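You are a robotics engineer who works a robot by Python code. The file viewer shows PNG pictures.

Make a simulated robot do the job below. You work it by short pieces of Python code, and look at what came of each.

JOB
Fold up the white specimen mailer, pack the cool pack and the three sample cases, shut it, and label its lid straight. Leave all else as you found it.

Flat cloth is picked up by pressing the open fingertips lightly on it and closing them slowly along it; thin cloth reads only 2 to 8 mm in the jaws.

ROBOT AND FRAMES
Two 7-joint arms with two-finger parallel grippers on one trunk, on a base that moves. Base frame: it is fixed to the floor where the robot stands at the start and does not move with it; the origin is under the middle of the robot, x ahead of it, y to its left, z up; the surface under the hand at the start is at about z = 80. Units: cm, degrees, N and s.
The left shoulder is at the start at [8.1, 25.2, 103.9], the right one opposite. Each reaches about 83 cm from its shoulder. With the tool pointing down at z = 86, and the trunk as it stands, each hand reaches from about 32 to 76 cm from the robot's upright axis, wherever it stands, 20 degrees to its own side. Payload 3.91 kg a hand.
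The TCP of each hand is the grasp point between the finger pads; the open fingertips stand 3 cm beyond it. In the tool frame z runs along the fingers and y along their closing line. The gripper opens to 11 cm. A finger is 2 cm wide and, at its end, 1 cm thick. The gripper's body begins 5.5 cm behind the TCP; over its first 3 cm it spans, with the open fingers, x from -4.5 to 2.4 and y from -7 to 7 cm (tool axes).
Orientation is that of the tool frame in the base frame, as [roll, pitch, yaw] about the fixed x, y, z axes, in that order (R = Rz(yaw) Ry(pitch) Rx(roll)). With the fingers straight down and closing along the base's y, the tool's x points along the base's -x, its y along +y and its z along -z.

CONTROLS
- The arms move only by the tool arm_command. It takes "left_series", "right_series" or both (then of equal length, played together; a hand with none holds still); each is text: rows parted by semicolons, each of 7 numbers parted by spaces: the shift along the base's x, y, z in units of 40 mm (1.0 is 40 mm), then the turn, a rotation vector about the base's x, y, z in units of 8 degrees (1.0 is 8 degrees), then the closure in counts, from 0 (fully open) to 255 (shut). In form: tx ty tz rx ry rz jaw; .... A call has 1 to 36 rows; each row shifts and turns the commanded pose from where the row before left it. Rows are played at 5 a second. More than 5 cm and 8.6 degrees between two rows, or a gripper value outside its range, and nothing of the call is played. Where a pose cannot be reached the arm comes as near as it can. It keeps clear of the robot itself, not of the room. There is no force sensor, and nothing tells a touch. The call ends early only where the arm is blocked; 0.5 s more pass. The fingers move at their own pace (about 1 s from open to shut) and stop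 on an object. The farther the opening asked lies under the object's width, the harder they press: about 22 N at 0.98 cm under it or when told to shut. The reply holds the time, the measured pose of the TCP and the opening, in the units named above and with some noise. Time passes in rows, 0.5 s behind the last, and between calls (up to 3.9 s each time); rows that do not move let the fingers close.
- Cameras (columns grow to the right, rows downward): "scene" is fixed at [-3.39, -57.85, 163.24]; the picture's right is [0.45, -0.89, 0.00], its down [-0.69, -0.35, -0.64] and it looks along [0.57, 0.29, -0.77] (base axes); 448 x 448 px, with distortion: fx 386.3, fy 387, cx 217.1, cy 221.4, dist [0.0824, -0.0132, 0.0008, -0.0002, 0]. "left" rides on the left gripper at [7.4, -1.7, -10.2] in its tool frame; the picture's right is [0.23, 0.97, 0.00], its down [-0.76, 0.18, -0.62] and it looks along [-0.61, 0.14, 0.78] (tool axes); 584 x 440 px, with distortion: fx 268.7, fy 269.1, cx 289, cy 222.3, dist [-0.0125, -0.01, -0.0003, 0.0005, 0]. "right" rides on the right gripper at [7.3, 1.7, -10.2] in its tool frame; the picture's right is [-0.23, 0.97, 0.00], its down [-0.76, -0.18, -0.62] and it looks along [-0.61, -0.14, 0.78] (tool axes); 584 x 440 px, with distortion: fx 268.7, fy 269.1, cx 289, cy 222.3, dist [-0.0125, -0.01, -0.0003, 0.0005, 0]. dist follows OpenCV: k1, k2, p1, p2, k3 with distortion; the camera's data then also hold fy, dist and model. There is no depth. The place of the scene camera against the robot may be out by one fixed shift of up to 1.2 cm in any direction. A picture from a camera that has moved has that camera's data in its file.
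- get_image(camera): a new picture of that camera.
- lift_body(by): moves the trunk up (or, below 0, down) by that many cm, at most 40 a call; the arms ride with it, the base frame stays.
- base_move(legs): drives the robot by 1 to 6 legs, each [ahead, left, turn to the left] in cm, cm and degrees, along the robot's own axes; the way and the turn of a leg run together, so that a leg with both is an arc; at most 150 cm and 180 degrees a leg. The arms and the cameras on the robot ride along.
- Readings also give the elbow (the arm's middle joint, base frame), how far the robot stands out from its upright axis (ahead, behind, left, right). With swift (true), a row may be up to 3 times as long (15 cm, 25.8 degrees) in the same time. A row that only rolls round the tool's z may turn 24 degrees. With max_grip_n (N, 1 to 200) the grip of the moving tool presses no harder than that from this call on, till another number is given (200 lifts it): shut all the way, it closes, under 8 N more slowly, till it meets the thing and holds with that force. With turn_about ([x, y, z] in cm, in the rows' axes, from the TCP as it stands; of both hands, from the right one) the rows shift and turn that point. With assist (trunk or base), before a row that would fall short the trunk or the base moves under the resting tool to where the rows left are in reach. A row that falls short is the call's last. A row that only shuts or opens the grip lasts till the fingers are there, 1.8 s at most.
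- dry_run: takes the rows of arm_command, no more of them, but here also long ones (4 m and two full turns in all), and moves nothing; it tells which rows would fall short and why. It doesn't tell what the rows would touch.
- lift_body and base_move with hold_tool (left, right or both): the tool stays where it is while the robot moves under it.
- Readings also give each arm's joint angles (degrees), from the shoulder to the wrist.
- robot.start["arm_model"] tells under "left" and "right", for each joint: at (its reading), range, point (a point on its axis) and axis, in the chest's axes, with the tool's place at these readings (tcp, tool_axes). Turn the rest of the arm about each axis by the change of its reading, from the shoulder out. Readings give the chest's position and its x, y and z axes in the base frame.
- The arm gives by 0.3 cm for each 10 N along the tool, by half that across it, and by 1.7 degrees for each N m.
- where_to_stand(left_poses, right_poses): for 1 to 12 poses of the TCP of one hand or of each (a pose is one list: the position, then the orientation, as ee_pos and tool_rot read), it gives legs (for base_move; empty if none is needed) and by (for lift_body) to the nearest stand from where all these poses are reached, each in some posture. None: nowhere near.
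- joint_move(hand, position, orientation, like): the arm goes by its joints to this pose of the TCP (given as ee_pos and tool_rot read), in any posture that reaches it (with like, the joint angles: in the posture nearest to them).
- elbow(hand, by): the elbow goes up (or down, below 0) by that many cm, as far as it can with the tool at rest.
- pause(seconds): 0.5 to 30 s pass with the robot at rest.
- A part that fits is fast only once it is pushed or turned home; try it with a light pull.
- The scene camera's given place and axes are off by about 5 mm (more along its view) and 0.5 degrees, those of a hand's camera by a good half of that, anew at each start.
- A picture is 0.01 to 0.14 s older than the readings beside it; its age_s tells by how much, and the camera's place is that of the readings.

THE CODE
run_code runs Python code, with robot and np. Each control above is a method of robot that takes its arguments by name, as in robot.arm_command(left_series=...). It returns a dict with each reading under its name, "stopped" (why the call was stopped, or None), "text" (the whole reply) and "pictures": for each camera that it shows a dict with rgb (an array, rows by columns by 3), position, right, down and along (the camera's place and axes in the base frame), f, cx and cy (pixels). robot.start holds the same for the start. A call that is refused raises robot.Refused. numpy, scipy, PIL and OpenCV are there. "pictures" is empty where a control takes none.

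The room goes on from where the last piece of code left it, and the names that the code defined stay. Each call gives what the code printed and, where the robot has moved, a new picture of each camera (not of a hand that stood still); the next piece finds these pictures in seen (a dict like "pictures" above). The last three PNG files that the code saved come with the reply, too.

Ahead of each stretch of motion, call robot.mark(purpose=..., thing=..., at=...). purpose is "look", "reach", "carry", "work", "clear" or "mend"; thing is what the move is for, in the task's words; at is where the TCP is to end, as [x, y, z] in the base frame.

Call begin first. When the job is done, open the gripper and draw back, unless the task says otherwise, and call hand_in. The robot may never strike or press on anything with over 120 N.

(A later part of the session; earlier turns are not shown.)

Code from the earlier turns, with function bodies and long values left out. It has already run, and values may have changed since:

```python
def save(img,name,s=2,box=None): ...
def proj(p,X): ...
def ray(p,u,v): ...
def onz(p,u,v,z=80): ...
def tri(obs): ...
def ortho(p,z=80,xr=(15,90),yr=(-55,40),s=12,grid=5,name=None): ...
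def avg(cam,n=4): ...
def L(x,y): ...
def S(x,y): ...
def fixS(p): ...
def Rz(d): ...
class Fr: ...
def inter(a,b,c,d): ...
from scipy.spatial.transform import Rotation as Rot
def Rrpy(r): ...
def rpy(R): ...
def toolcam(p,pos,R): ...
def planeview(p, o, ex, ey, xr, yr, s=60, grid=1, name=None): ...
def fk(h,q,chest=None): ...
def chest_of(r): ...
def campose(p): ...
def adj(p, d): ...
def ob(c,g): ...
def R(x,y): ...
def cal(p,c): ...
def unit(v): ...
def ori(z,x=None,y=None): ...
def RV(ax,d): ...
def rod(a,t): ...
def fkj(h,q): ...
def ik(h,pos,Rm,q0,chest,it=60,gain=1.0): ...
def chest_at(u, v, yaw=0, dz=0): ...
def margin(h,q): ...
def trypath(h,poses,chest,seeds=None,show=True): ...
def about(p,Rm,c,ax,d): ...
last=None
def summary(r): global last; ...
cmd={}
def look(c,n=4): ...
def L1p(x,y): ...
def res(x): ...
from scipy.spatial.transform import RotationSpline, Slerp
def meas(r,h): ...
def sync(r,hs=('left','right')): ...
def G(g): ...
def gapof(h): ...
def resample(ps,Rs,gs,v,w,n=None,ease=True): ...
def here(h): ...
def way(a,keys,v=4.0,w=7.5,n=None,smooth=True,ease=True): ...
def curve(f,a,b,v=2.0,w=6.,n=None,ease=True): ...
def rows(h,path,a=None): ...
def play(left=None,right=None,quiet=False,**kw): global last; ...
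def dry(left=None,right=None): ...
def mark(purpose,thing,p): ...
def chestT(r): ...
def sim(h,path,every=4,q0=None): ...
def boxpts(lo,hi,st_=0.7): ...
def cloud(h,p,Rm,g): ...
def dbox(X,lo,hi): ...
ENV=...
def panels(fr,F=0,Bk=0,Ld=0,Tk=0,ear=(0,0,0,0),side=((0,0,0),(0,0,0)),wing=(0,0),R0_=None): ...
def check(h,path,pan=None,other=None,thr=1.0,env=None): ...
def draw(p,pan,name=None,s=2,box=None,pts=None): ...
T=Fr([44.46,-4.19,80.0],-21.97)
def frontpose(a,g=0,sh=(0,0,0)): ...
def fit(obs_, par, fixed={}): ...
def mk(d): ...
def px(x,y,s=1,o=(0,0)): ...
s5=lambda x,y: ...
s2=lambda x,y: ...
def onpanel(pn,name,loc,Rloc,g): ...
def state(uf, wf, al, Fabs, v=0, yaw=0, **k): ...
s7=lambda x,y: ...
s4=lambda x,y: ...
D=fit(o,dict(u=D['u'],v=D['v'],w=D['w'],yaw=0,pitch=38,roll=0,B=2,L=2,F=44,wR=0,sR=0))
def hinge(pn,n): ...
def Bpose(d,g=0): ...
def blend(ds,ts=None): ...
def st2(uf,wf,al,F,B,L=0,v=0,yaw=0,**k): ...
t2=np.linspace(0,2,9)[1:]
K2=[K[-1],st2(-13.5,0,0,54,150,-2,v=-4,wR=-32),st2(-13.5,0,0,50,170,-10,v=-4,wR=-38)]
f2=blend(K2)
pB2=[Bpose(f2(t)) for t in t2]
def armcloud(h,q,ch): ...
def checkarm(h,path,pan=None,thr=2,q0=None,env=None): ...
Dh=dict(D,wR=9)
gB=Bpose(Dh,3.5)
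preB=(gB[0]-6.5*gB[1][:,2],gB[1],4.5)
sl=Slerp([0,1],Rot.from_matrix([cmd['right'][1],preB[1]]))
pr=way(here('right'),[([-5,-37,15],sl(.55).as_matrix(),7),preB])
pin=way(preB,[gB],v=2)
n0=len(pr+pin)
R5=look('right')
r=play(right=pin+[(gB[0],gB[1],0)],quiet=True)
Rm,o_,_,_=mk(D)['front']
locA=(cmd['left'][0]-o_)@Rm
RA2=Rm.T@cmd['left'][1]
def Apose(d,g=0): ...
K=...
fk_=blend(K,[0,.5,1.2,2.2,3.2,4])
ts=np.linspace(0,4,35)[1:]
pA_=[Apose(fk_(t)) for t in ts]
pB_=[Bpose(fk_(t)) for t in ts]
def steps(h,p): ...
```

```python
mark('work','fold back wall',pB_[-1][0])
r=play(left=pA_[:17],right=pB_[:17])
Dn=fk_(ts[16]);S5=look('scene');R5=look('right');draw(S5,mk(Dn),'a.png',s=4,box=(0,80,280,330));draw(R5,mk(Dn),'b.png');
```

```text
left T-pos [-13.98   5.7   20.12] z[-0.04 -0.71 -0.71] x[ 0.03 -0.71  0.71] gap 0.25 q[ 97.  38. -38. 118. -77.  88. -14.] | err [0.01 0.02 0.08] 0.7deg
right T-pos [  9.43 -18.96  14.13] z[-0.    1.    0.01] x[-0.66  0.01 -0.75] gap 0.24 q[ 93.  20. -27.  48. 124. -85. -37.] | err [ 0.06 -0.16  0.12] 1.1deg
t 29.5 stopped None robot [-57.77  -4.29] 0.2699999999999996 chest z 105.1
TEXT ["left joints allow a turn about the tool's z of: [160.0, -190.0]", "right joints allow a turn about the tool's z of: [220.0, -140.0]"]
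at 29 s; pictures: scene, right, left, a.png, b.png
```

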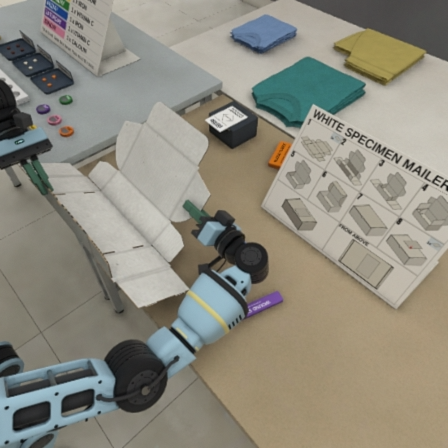

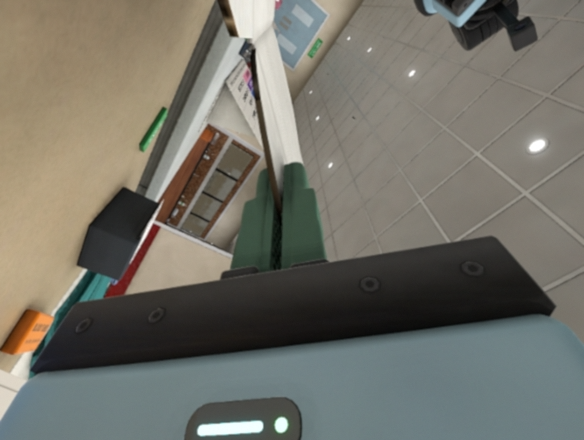

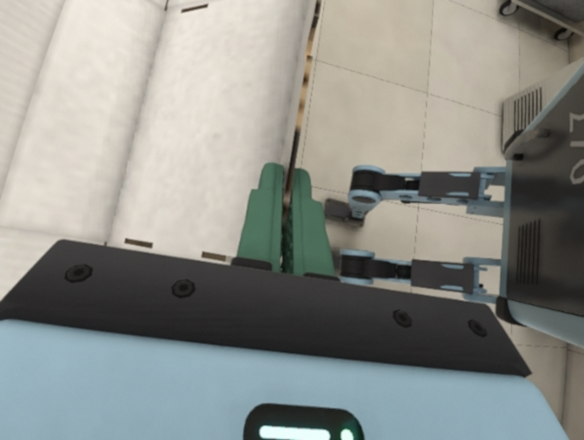

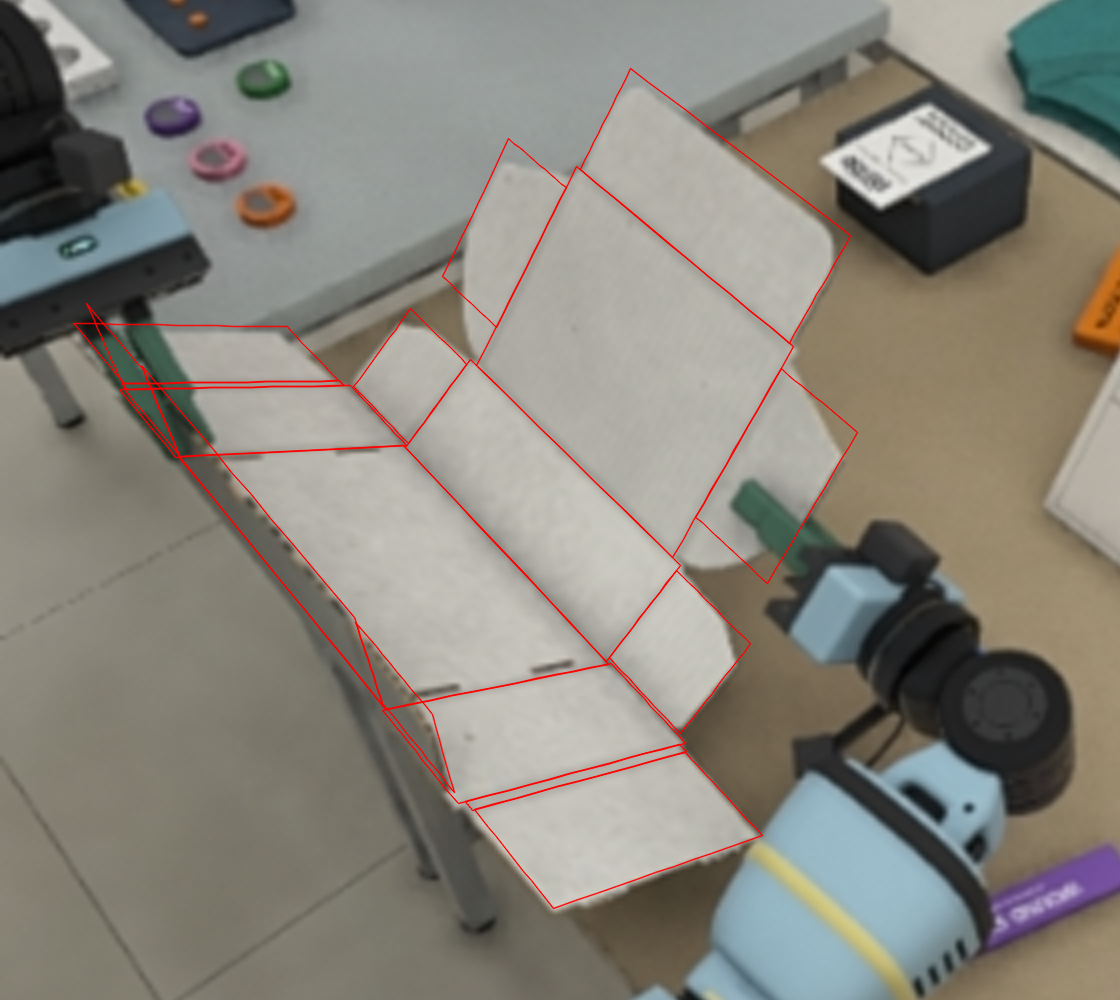

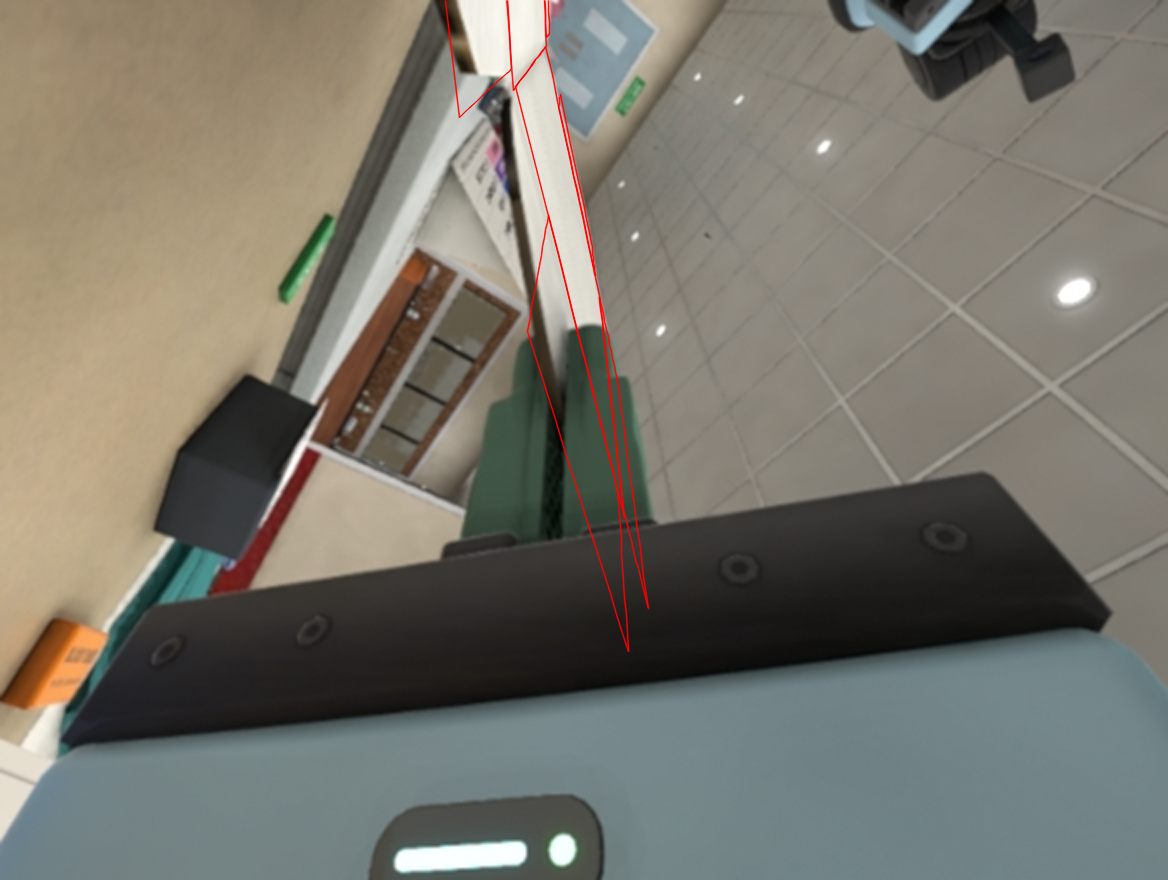

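```python
r=play(left=pA_[17:],right=pB_[17:])
Dn=fk_(4);S5=look('scene');R5=look('right');L5=look('left');draw(S5,mk(Dn),'a.png',s=4,box=(0,120,250,370));draw(R5,mk(Dn),'b.png');draw(L5,mk(Dn),'c.png');
```

```text
left T-pos [-17.2    4.58   6.47] z[ 0.33 -0.71 -0.62] x[-0.32 -0.71  0.63] gap 0.25 q[  71.   48.  -44.  140. -118.   64.  -28.] | err [-0.13  0.1   0.07] 0.5deg
right T-pos [ -5.   -19.73  12.83] z[-0.32  0.92 -0.24] x[ 0.6  0.  -0.8] gap 0.24 q[ 79.  27. -20.  83. 118. -98. -97.] | err [-0.03 -0.17  0.43] 1.1deg
t 33.3 stopped None robot [-57.78  -4.29] 0.2699999999999996 chest z 105.08
TEXT ["left joints allow a turn about the tool's z of: [160.0, -230.0]", "right joints allow a turn about the tool's z of: [290.0, -80.0]"]
at 33 s; pictures: scene, right, left, a.png, b.png, c.png
```

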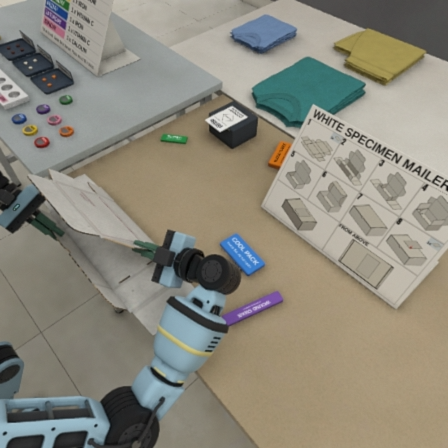

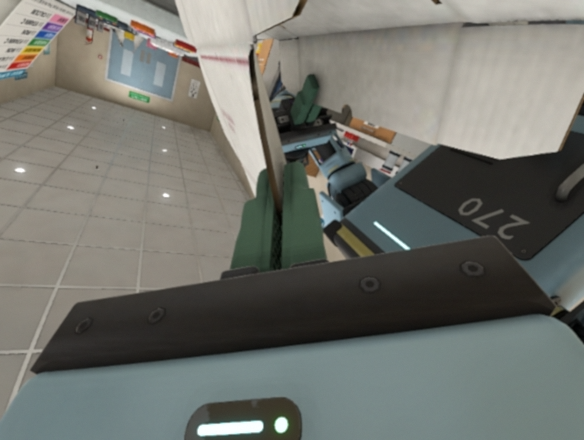

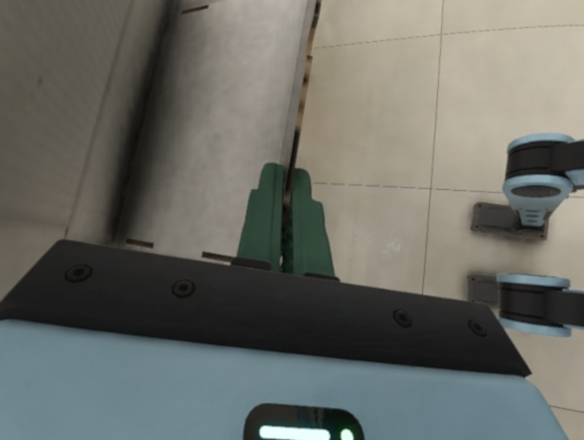

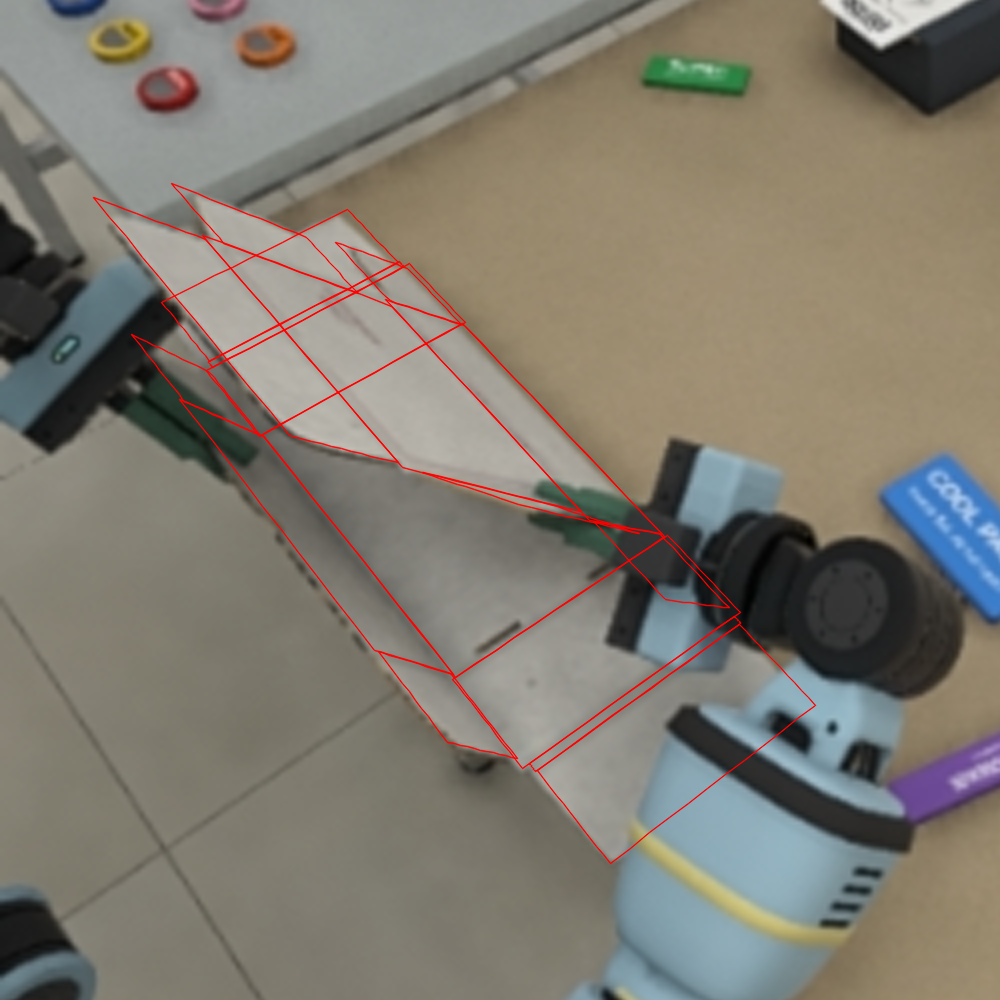

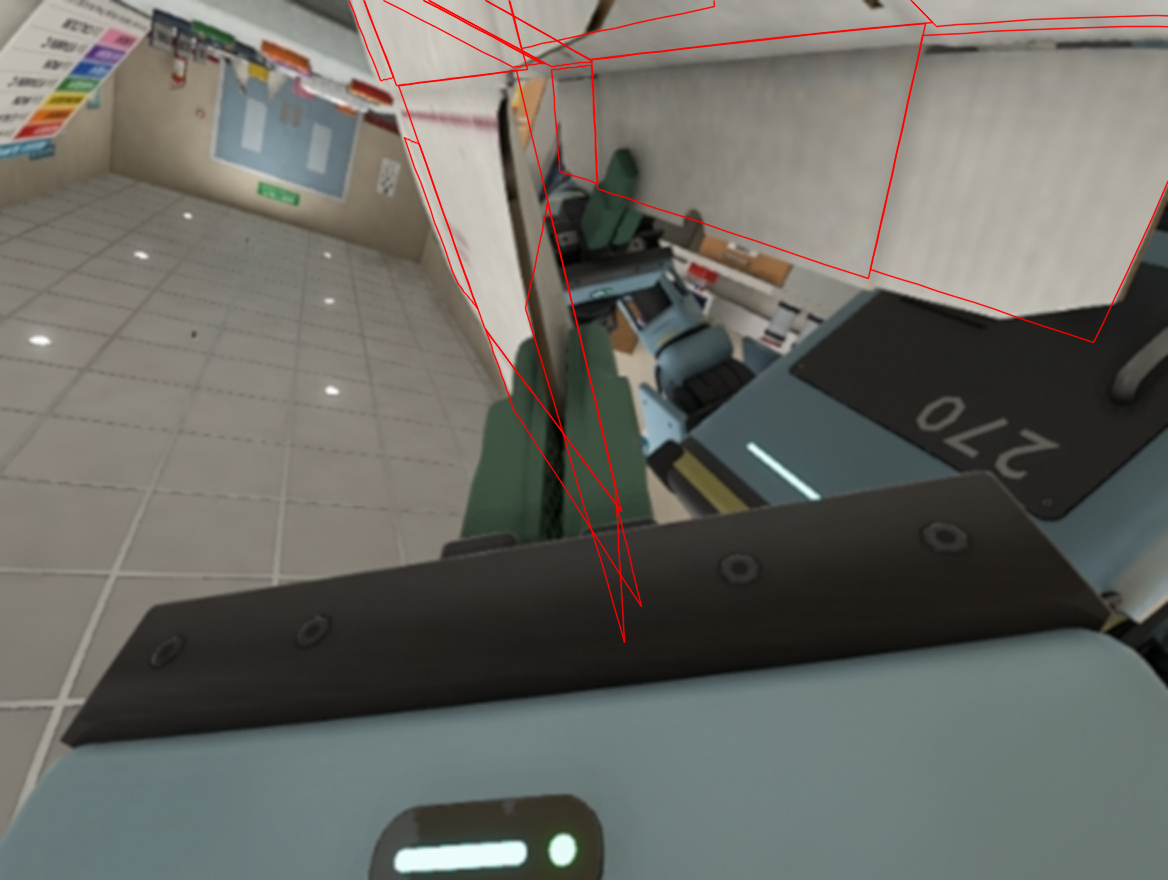

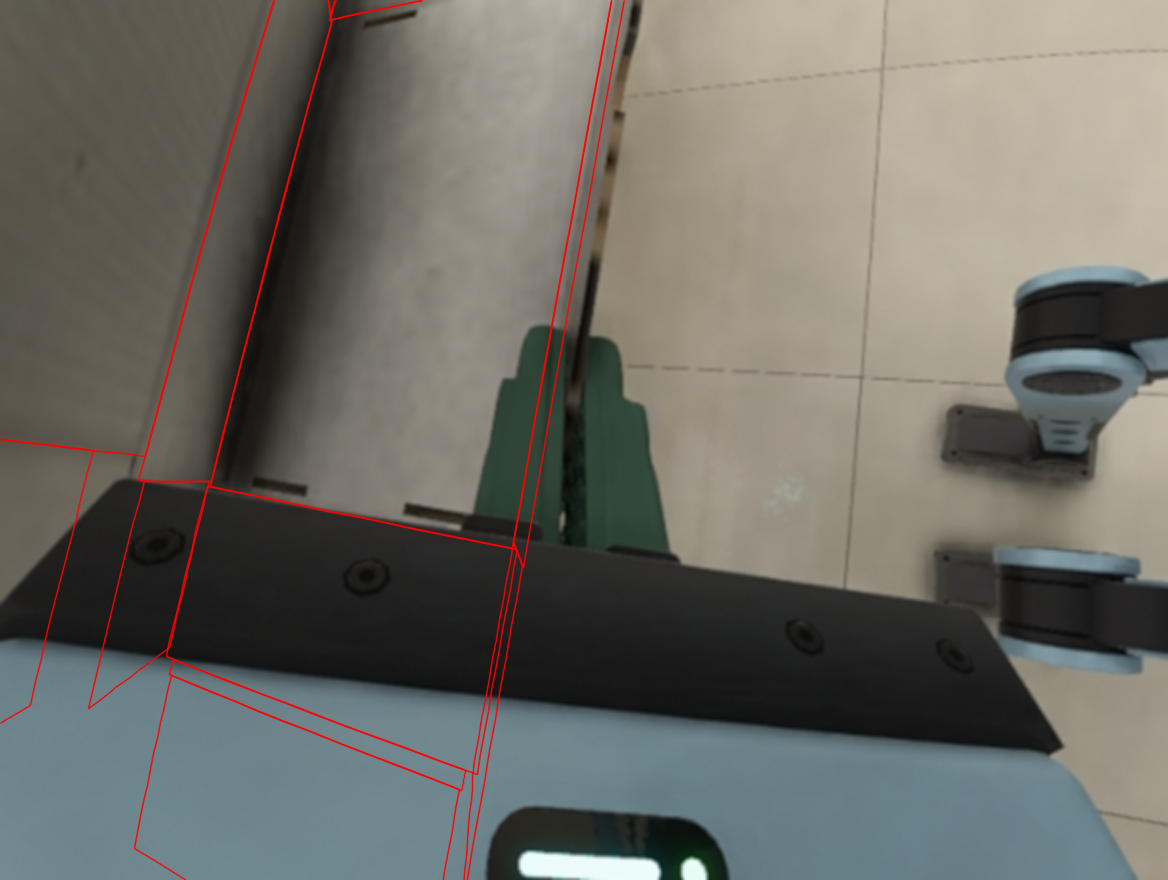

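```python
a0=here('left')
RAs=ori([.12,-.4,-.9],x=[-1,-.25,0])
stA=np.array([-12.5,21,13.5])
Rm1=Slerp([0,1],Rot.from_matrix([a0[1],RAs]))(.35).as_matrix()
pl=[(a0[0],a0[1],3.0)]+way((a0[0],a0[1],3.0),[(a0[0]+[.2,3.6,3.0],a0[1],3),(a0[0]+[1.2,11,5],Rm1,2),(stA,RAs,0.)],v=3)
check('left',pl,mk(Dn),thr=1.5);sim('left',pl,3);checkarm('left',pl,mk(Dn));dry(left=pl)
K2=[K[-1],st2(-13.5,0,0,54,150,-3,v=-4,wR=-32),st2(-13.5,0,0,50,170,-11,v=-4,wR=-38)]
f2=blend(K2);t2=np.linspace(0,2,11)[1:];pB2=[Bpose(f2(t)) for t in t2]
check('left',[pl[-1]]*10,lambda i:mk(f2(t2[i])),thr=3);check('right',pB2,lambda i:mk(f2(t2[i])),thr=2);checkarm('right',pB2,lambda i:mk(f2(t2[i])));dry(right=pB2)
```

```text
left near: {'finger-front': '0.28@2(0-3)', 'body-fearL': '0.84@0(0-0)', 'finger-fearL': '0.25@3(2-5)', 'body-wingL': '1.06@3(3-3)'}
   0 [  71.   48.  -44.  140. -119.   65.  -28.] e0.0 elbow [-34.  44.   6.]
   3 [  75.   59.  -38.  139. -100.   63.  -41.] e0.0 elbow [-36.  49.  12.]
   6 [ 80.  66. -35. 132. -83.  71. -72.] e0.0 elbow [-38.  51.  15.]
   9 [ 87.  64. -37. 125. -80.  84. -95.] e0.0 elbow [-36.  50.  16.]
   12 [  95.   61.  -42.  121.  -82.   92. -110.] e0.0 elbow [-34.  49.  17.]
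left min margin 3 max err 0.00
left arm near: {}
13 rows: every row is in reach
left near: {}
right near: {'finger-lid': '1.94@9(0-9)', 'finger-wingR': '-0.10@0(0-9)'}
right arm near: {}
10 rows: every row is in reach
at 33 s; pictures: scene
```

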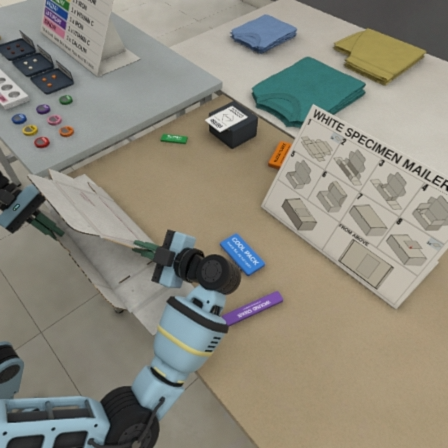

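```python
pl=[(a0[0],a0[1],3.2)]+way((a0[0],a0[1],3.2),[(a0[0]+[-1.3,4.6,3.3],a0[1],3.2),(a0[0]+[-.3,11.5,5.6],Rm1,2.5),(stA,RAs,0.)],v=3)
check('left',pl,mk(dict(Dn,F=58)),thr=1.5);sim('left',pl,0)
rr=robot.dry_run(left_series=rows('left',pl));print(rr['text'])
if 'every row' in rr['text']:
    mark('clear','mailer front wall',stA)
    r=play(left=pl)
    S5=look('scene');L5=look('left');draw(S5,mk(Dn),'a.png',s=4,box=(0,120,250,370));draw(L5,mk(Dn),'c.png');
```

```text
left near: {'finger-front': '1.02@2(0-2)', 'body-fearL': '0.83@0(0-0)', 'finger-fearL': '1.29@3(2-3)'}
left min margin 0 max err 0.00
every row is in reach
left T-pos [-12.54  20.98  13.45] z[ 0.12 -0.41 -0.91] x[-0.97 -0.25 -0.02] gap 0.00 q[  90.   58.  -36.  121.  -84.   96. -110.] | err [-0.04 -0.02 -0.05] 0.2deg
right T-pos [ -5.   -19.63  12.91] z[-0.32  0.92 -0.23] x[ 0.6  0.  -0.8] gap 0.24 q[ 79.  27. -20.  83. 118. -98. -97.] | err [-0.03 -0.06  0.51] 1.1deg
t 36.7 stopped None robot [-57.77  -4.29] 0.2699999999999996 chest z 105.08
TEXT ["left joints allow a turn about the tool's z of: [60.0, -280.0]"]
at 37 s; pictures: scene, left, a.png, c.png
```

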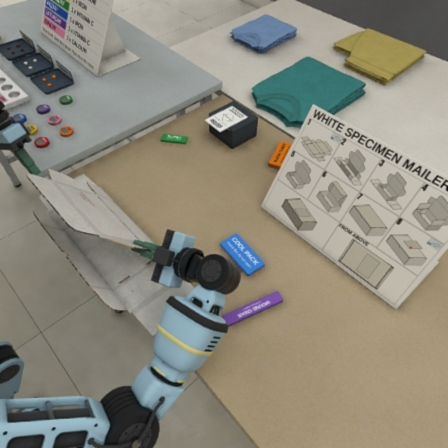

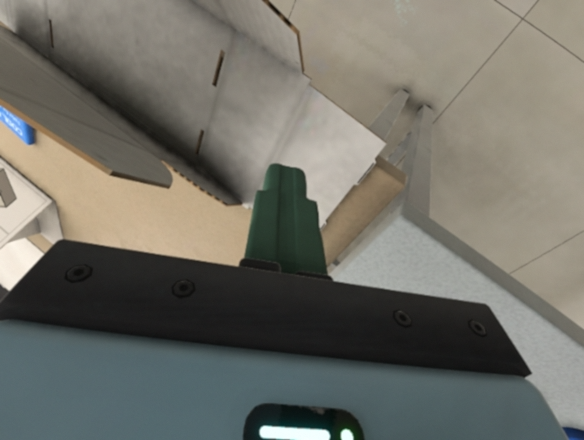

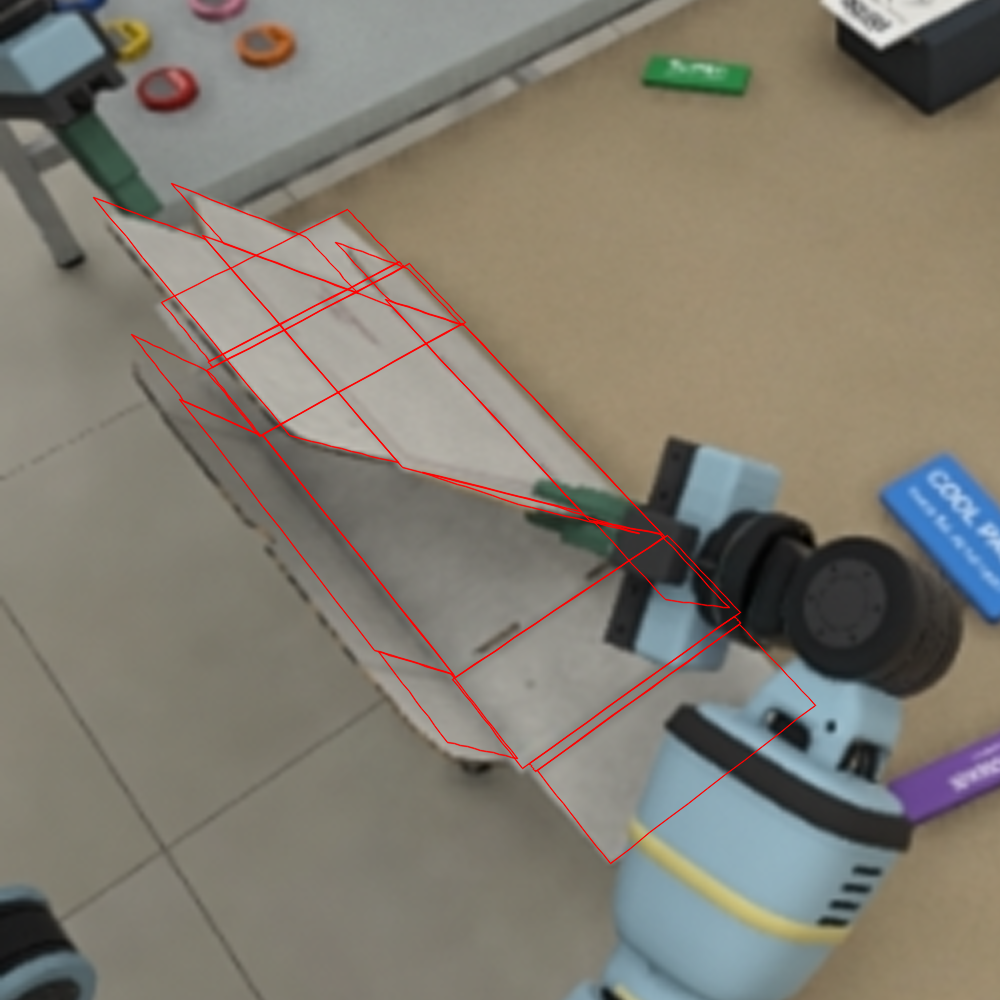

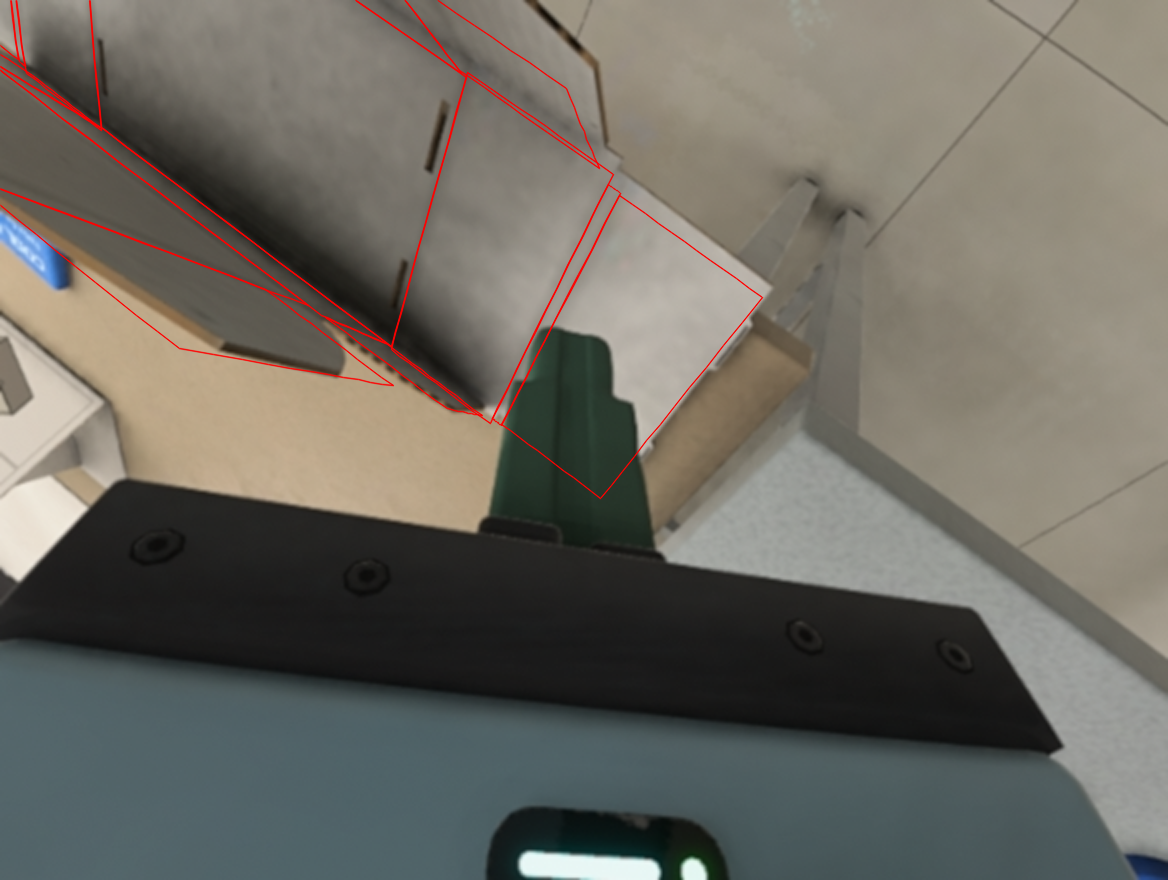

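```python
R5=look('right');s4=lambda x,y:px(x,y,4,(0,120))
o=[(L5,s2(444,101),'floor',(-5.6,11.42,.1)),(L5,s2(429,171),'floor',(-2.5,11.42,.1)),(L5,s2(404,261),'floor',(2.5,11.42,.1)),(L5,s2(396,308),'floor',(5.6,11.42,.1)),(L5,s2(100,39),'floor',(2.5,-11.42,.1)),(L5,s2(104,94),'floor',(5.6,-11.42,.1)),
(L5,s2(771,290),'innerL',(-7.11,7.2)),(L5,s2(622,156),'outerL',(-7.8,7.55)),(L5,s2(598,62),'fearL',(-5.7,7.25)),(L5,s2(222,346),'wingL',(12.2,6.7)),(L5,s2(340,372),'wingL',(6.7,6.7)),
(S5,s4(477,653),'floor',(-5.6,-11.42,.1)),(S5,s4(520,624),'floor',(-2.5,-11.42,.1)),(S5,s4(611,863),'innerR',(-7.11,-7.2)),(S5,s4(136,372),'fearL',(-5.7,7.25)),(S5,s4(262,535),'front',(-7.45,0)),
(R5,s2(500,92),'lid',(.3,-11.1))][:-1]
d5=fit(o,dict(u=Dn['u'],v=-4,w=0,yaw=0,pitch=0,roll=0,F=50,L=0),dict(B=128))
print(Dn);draw(R5,mk(dict(d5,wR=-24)),'a.png');draw(S5,mk(d5),'b.png',s=4,box=(0,120,250,370))
for h in('right',):
    for c,rad in armcloud(h,last[h+'_joint angles'],chestT(last)): print(c,rad,dbox(c[None],*ENV['table'])-rad)
pm,Rm=meas(last,'right');print(np.degrees(Rot.from_matrix(Rm@cmd['right'][1].T).as_rotvec()))
print(fk('right',last['right_joint angles'],chestT(last))[0],pm,cmd['right'][0])
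```

```text
{'B': 128.0, 'u': -6.38, 'v': -3.96, 'w': 0.01, 'yaw': 0.55, 'pitch': 0.17, 'roll': -0.03, 'F': 54.95, 'L': -3.45} res [ 0.3  0.9 -0.8 -0.2  0.4 -0.2 -1.3 -0.5 -0.2  0.8  0.5  0.7 -0.3 -3.3 -0.7  0.6  0.2  0.4 -0.6  0.3  4.2 -2.2 -0.9  0.1 -0.6 -0.1 -0.6  0.3 -1.2 -3.5 -2.2
  0.3]
{'B': np.float64(128.00000000000003), 'F': np.float64(63.0), 'L': np.float64(-1.9999999999999993), 'pitch': np.float64(4.85722573273506e-16), 'roll': np.float64(0.0), 'sR': np.float64(0.0), 'u': np.float64(-5.9), 'v': np.float64(-4.0), 'w': np.float64(0.09999999999999983), 'wR': np.float64(-24.0), 'yaw': np.float64(0.0)}
[ -2.3  -38.27  15.48] 5.2 [10.28]
[ -5.66 -39.31  13.57] 6.6 [6.97]
[ -8.18 -40.09  12.15] 6.7 [5.45]
[-10.7  -40.87  10.72] 6.2 [4.52]
[-14.05 -41.91   8.81] 5 [4.21]
[-17.41 -42.96   6.91] 4.2 [4.96]
[-20.77 -44.     5.01] 4.2 [6.43]
[-26.36 -43.76   4.83] 6.0 [9.72]
[-32.23 -40.23   9.61] 5.5 [17.44]
[-38.09 -36.7   14.4 ] 5.5 [24.83]
[-43.96 -33.16  19.19] 5.5 [32.29]
[ 0.6  -0.9  -0.33]
[ -5.   -19.79  12.92] [ -5.   -19.63  12.91] [ -4.98 -19.57  12.4 ]
at 37 s; pictures: a.png, b.png
```

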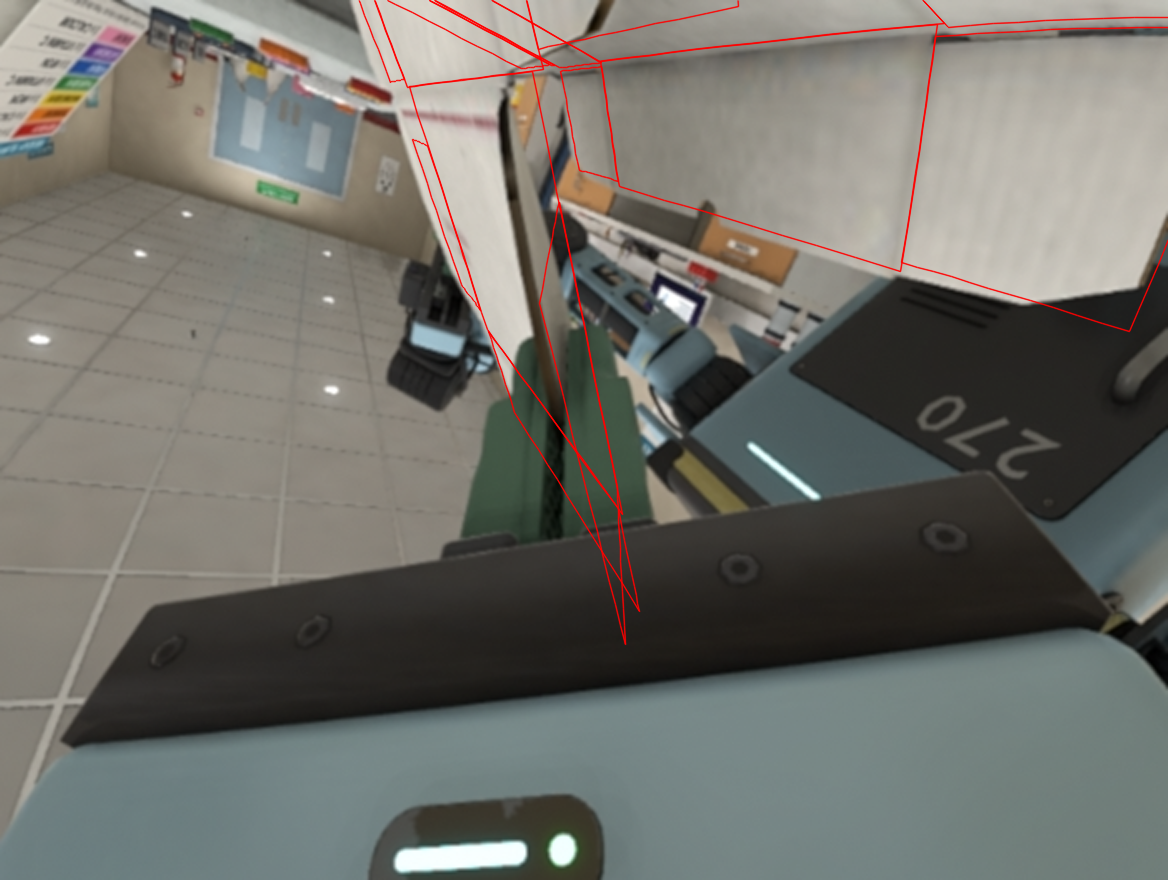

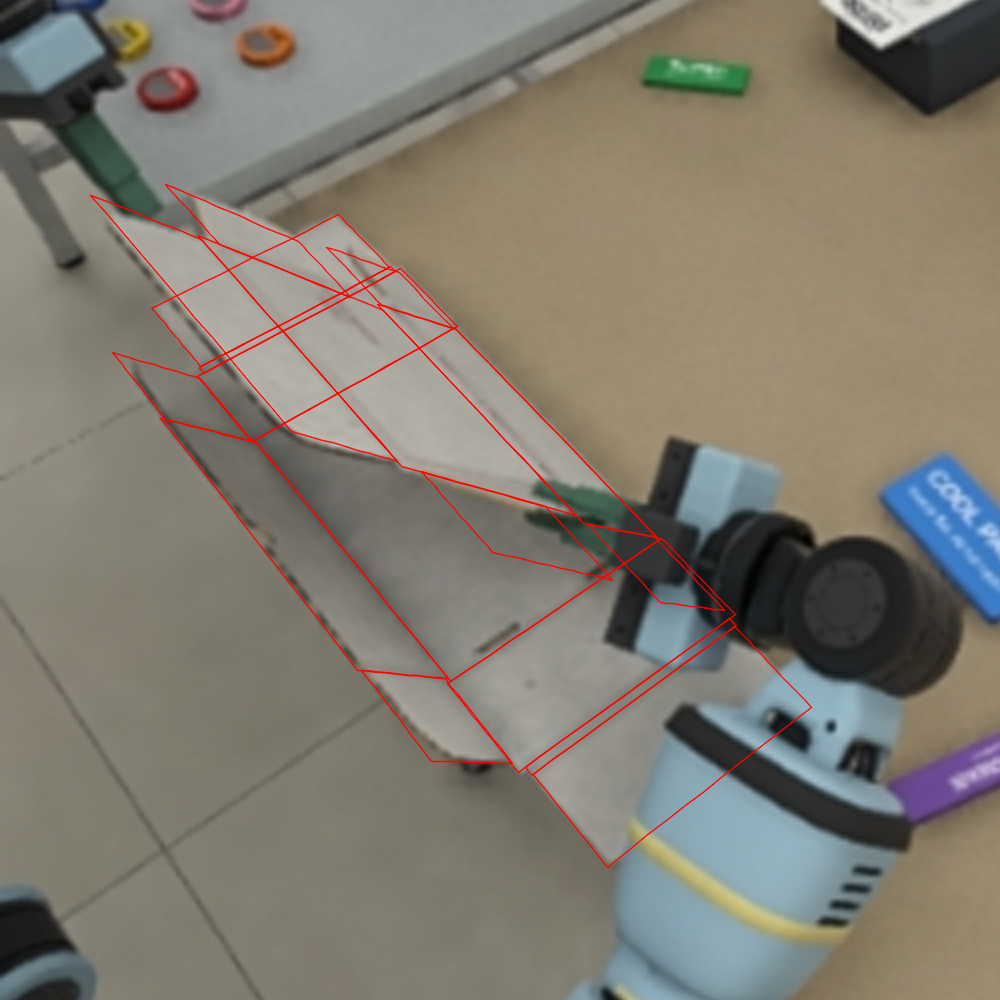

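```python
K2=[K[-1],st2(-13.9,0,0,54,150,-2,v=-4,wR=-32,yaw=.3),st2(-13.95,0,0,36,172,-5,v=-4,wR=-38,yaw=.4)]
f2=blend(K2);t2=np.linspace(0,2,13)[1:];pB2=[Bpose(f2(t)) for t in t2]
check('right',pB2,lambda i:mk(f2(t2[i])),thr=1.5)
mark('work','crease back wall',pB2[-1][0])
r=play(right=pB2+[pB2[-1]]*3)
Dn=f2(2);S5=look('scene');L5=look('left');draw(S5,mk(Dn),'a.png',s=4,box=(0,120,250,370));draw(L5,mk(Dn),'c.png');
```

```text
right near: {'finger-wingR': '-0.10@7(0-11)'}
left T-pos [-12.59  21.04  13.6 ] z[ 0.12 -0.41 -0.91] x[-0.97 -0.25 -0.01] gap 0.00 q[  90.   58.  -36.  121.  -84.   96. -110.] | err [-0.09  0.04  0.1 ] 0.3deg
right T-pos [-11.63 -19.07   6.29] z[-0.13  0.81 -0.58] x[ 0.98  0.01 -0.2 ] gap 0.81 q[  66.   34.  -20.  110.   97.  -92. -124.] | err [-0.11 -0.14  0.73] 2.3deg
t 39.8 stopped None robot [-57.78  -4.29] 0.2699999999999996 chest z 105.09
TEXT ["right joints allow a turn about the tool's z of: [300.0, -50.0]"]
at 41 s; pictures: scene, right, a.png, c.png
```

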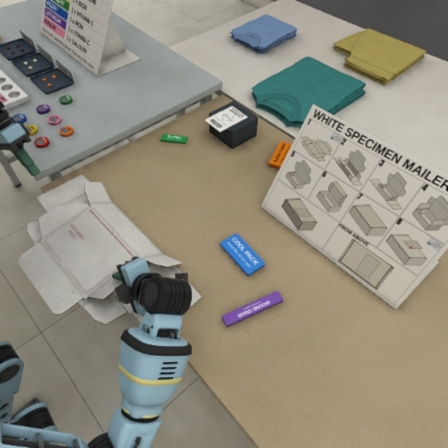

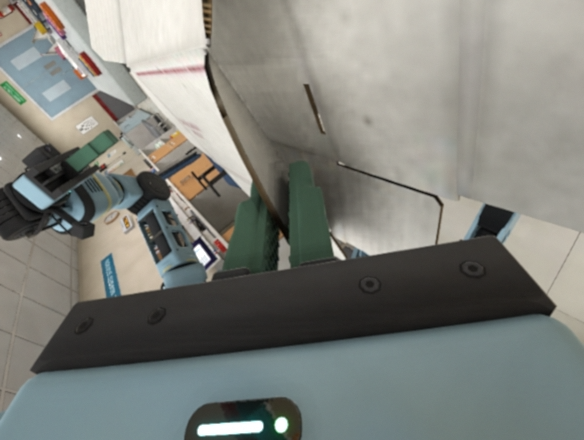

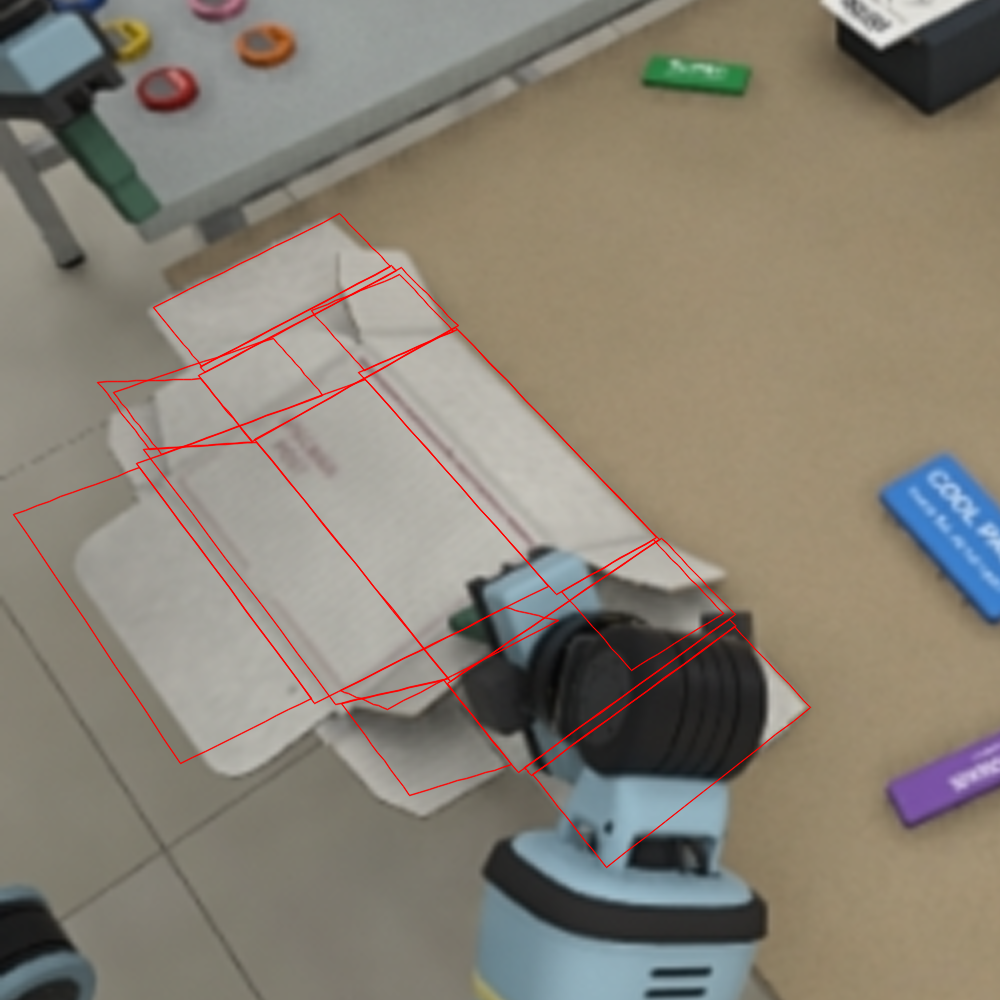

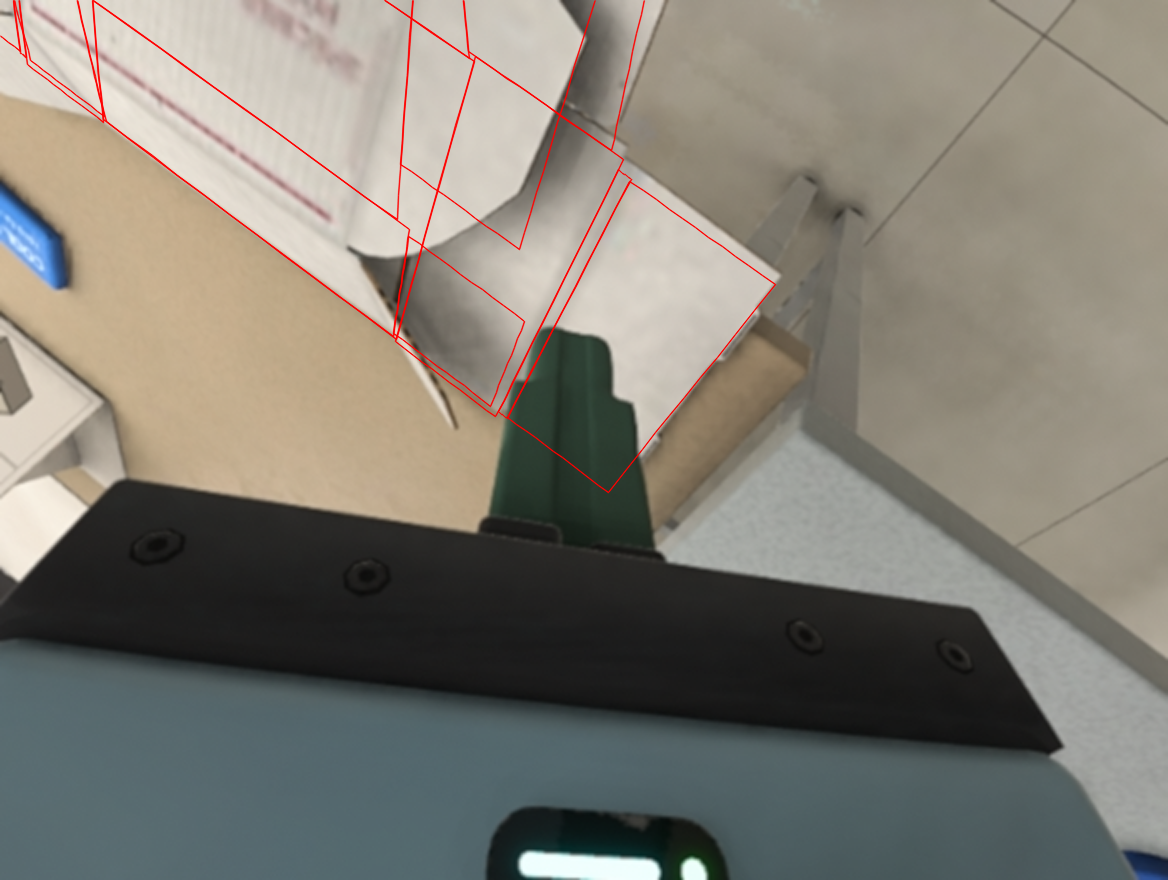

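```python
R5=look('right');save(S5['rgb'],'a.png',6,(10,160,220,340));save(L5['rgb'],'b.png',3,(0,0,420,260));save(R5['rgb'],'c.png',3,(60,0,500,280))
```

```text
at 41 s; pictures: a.png, b.png, c.png
```

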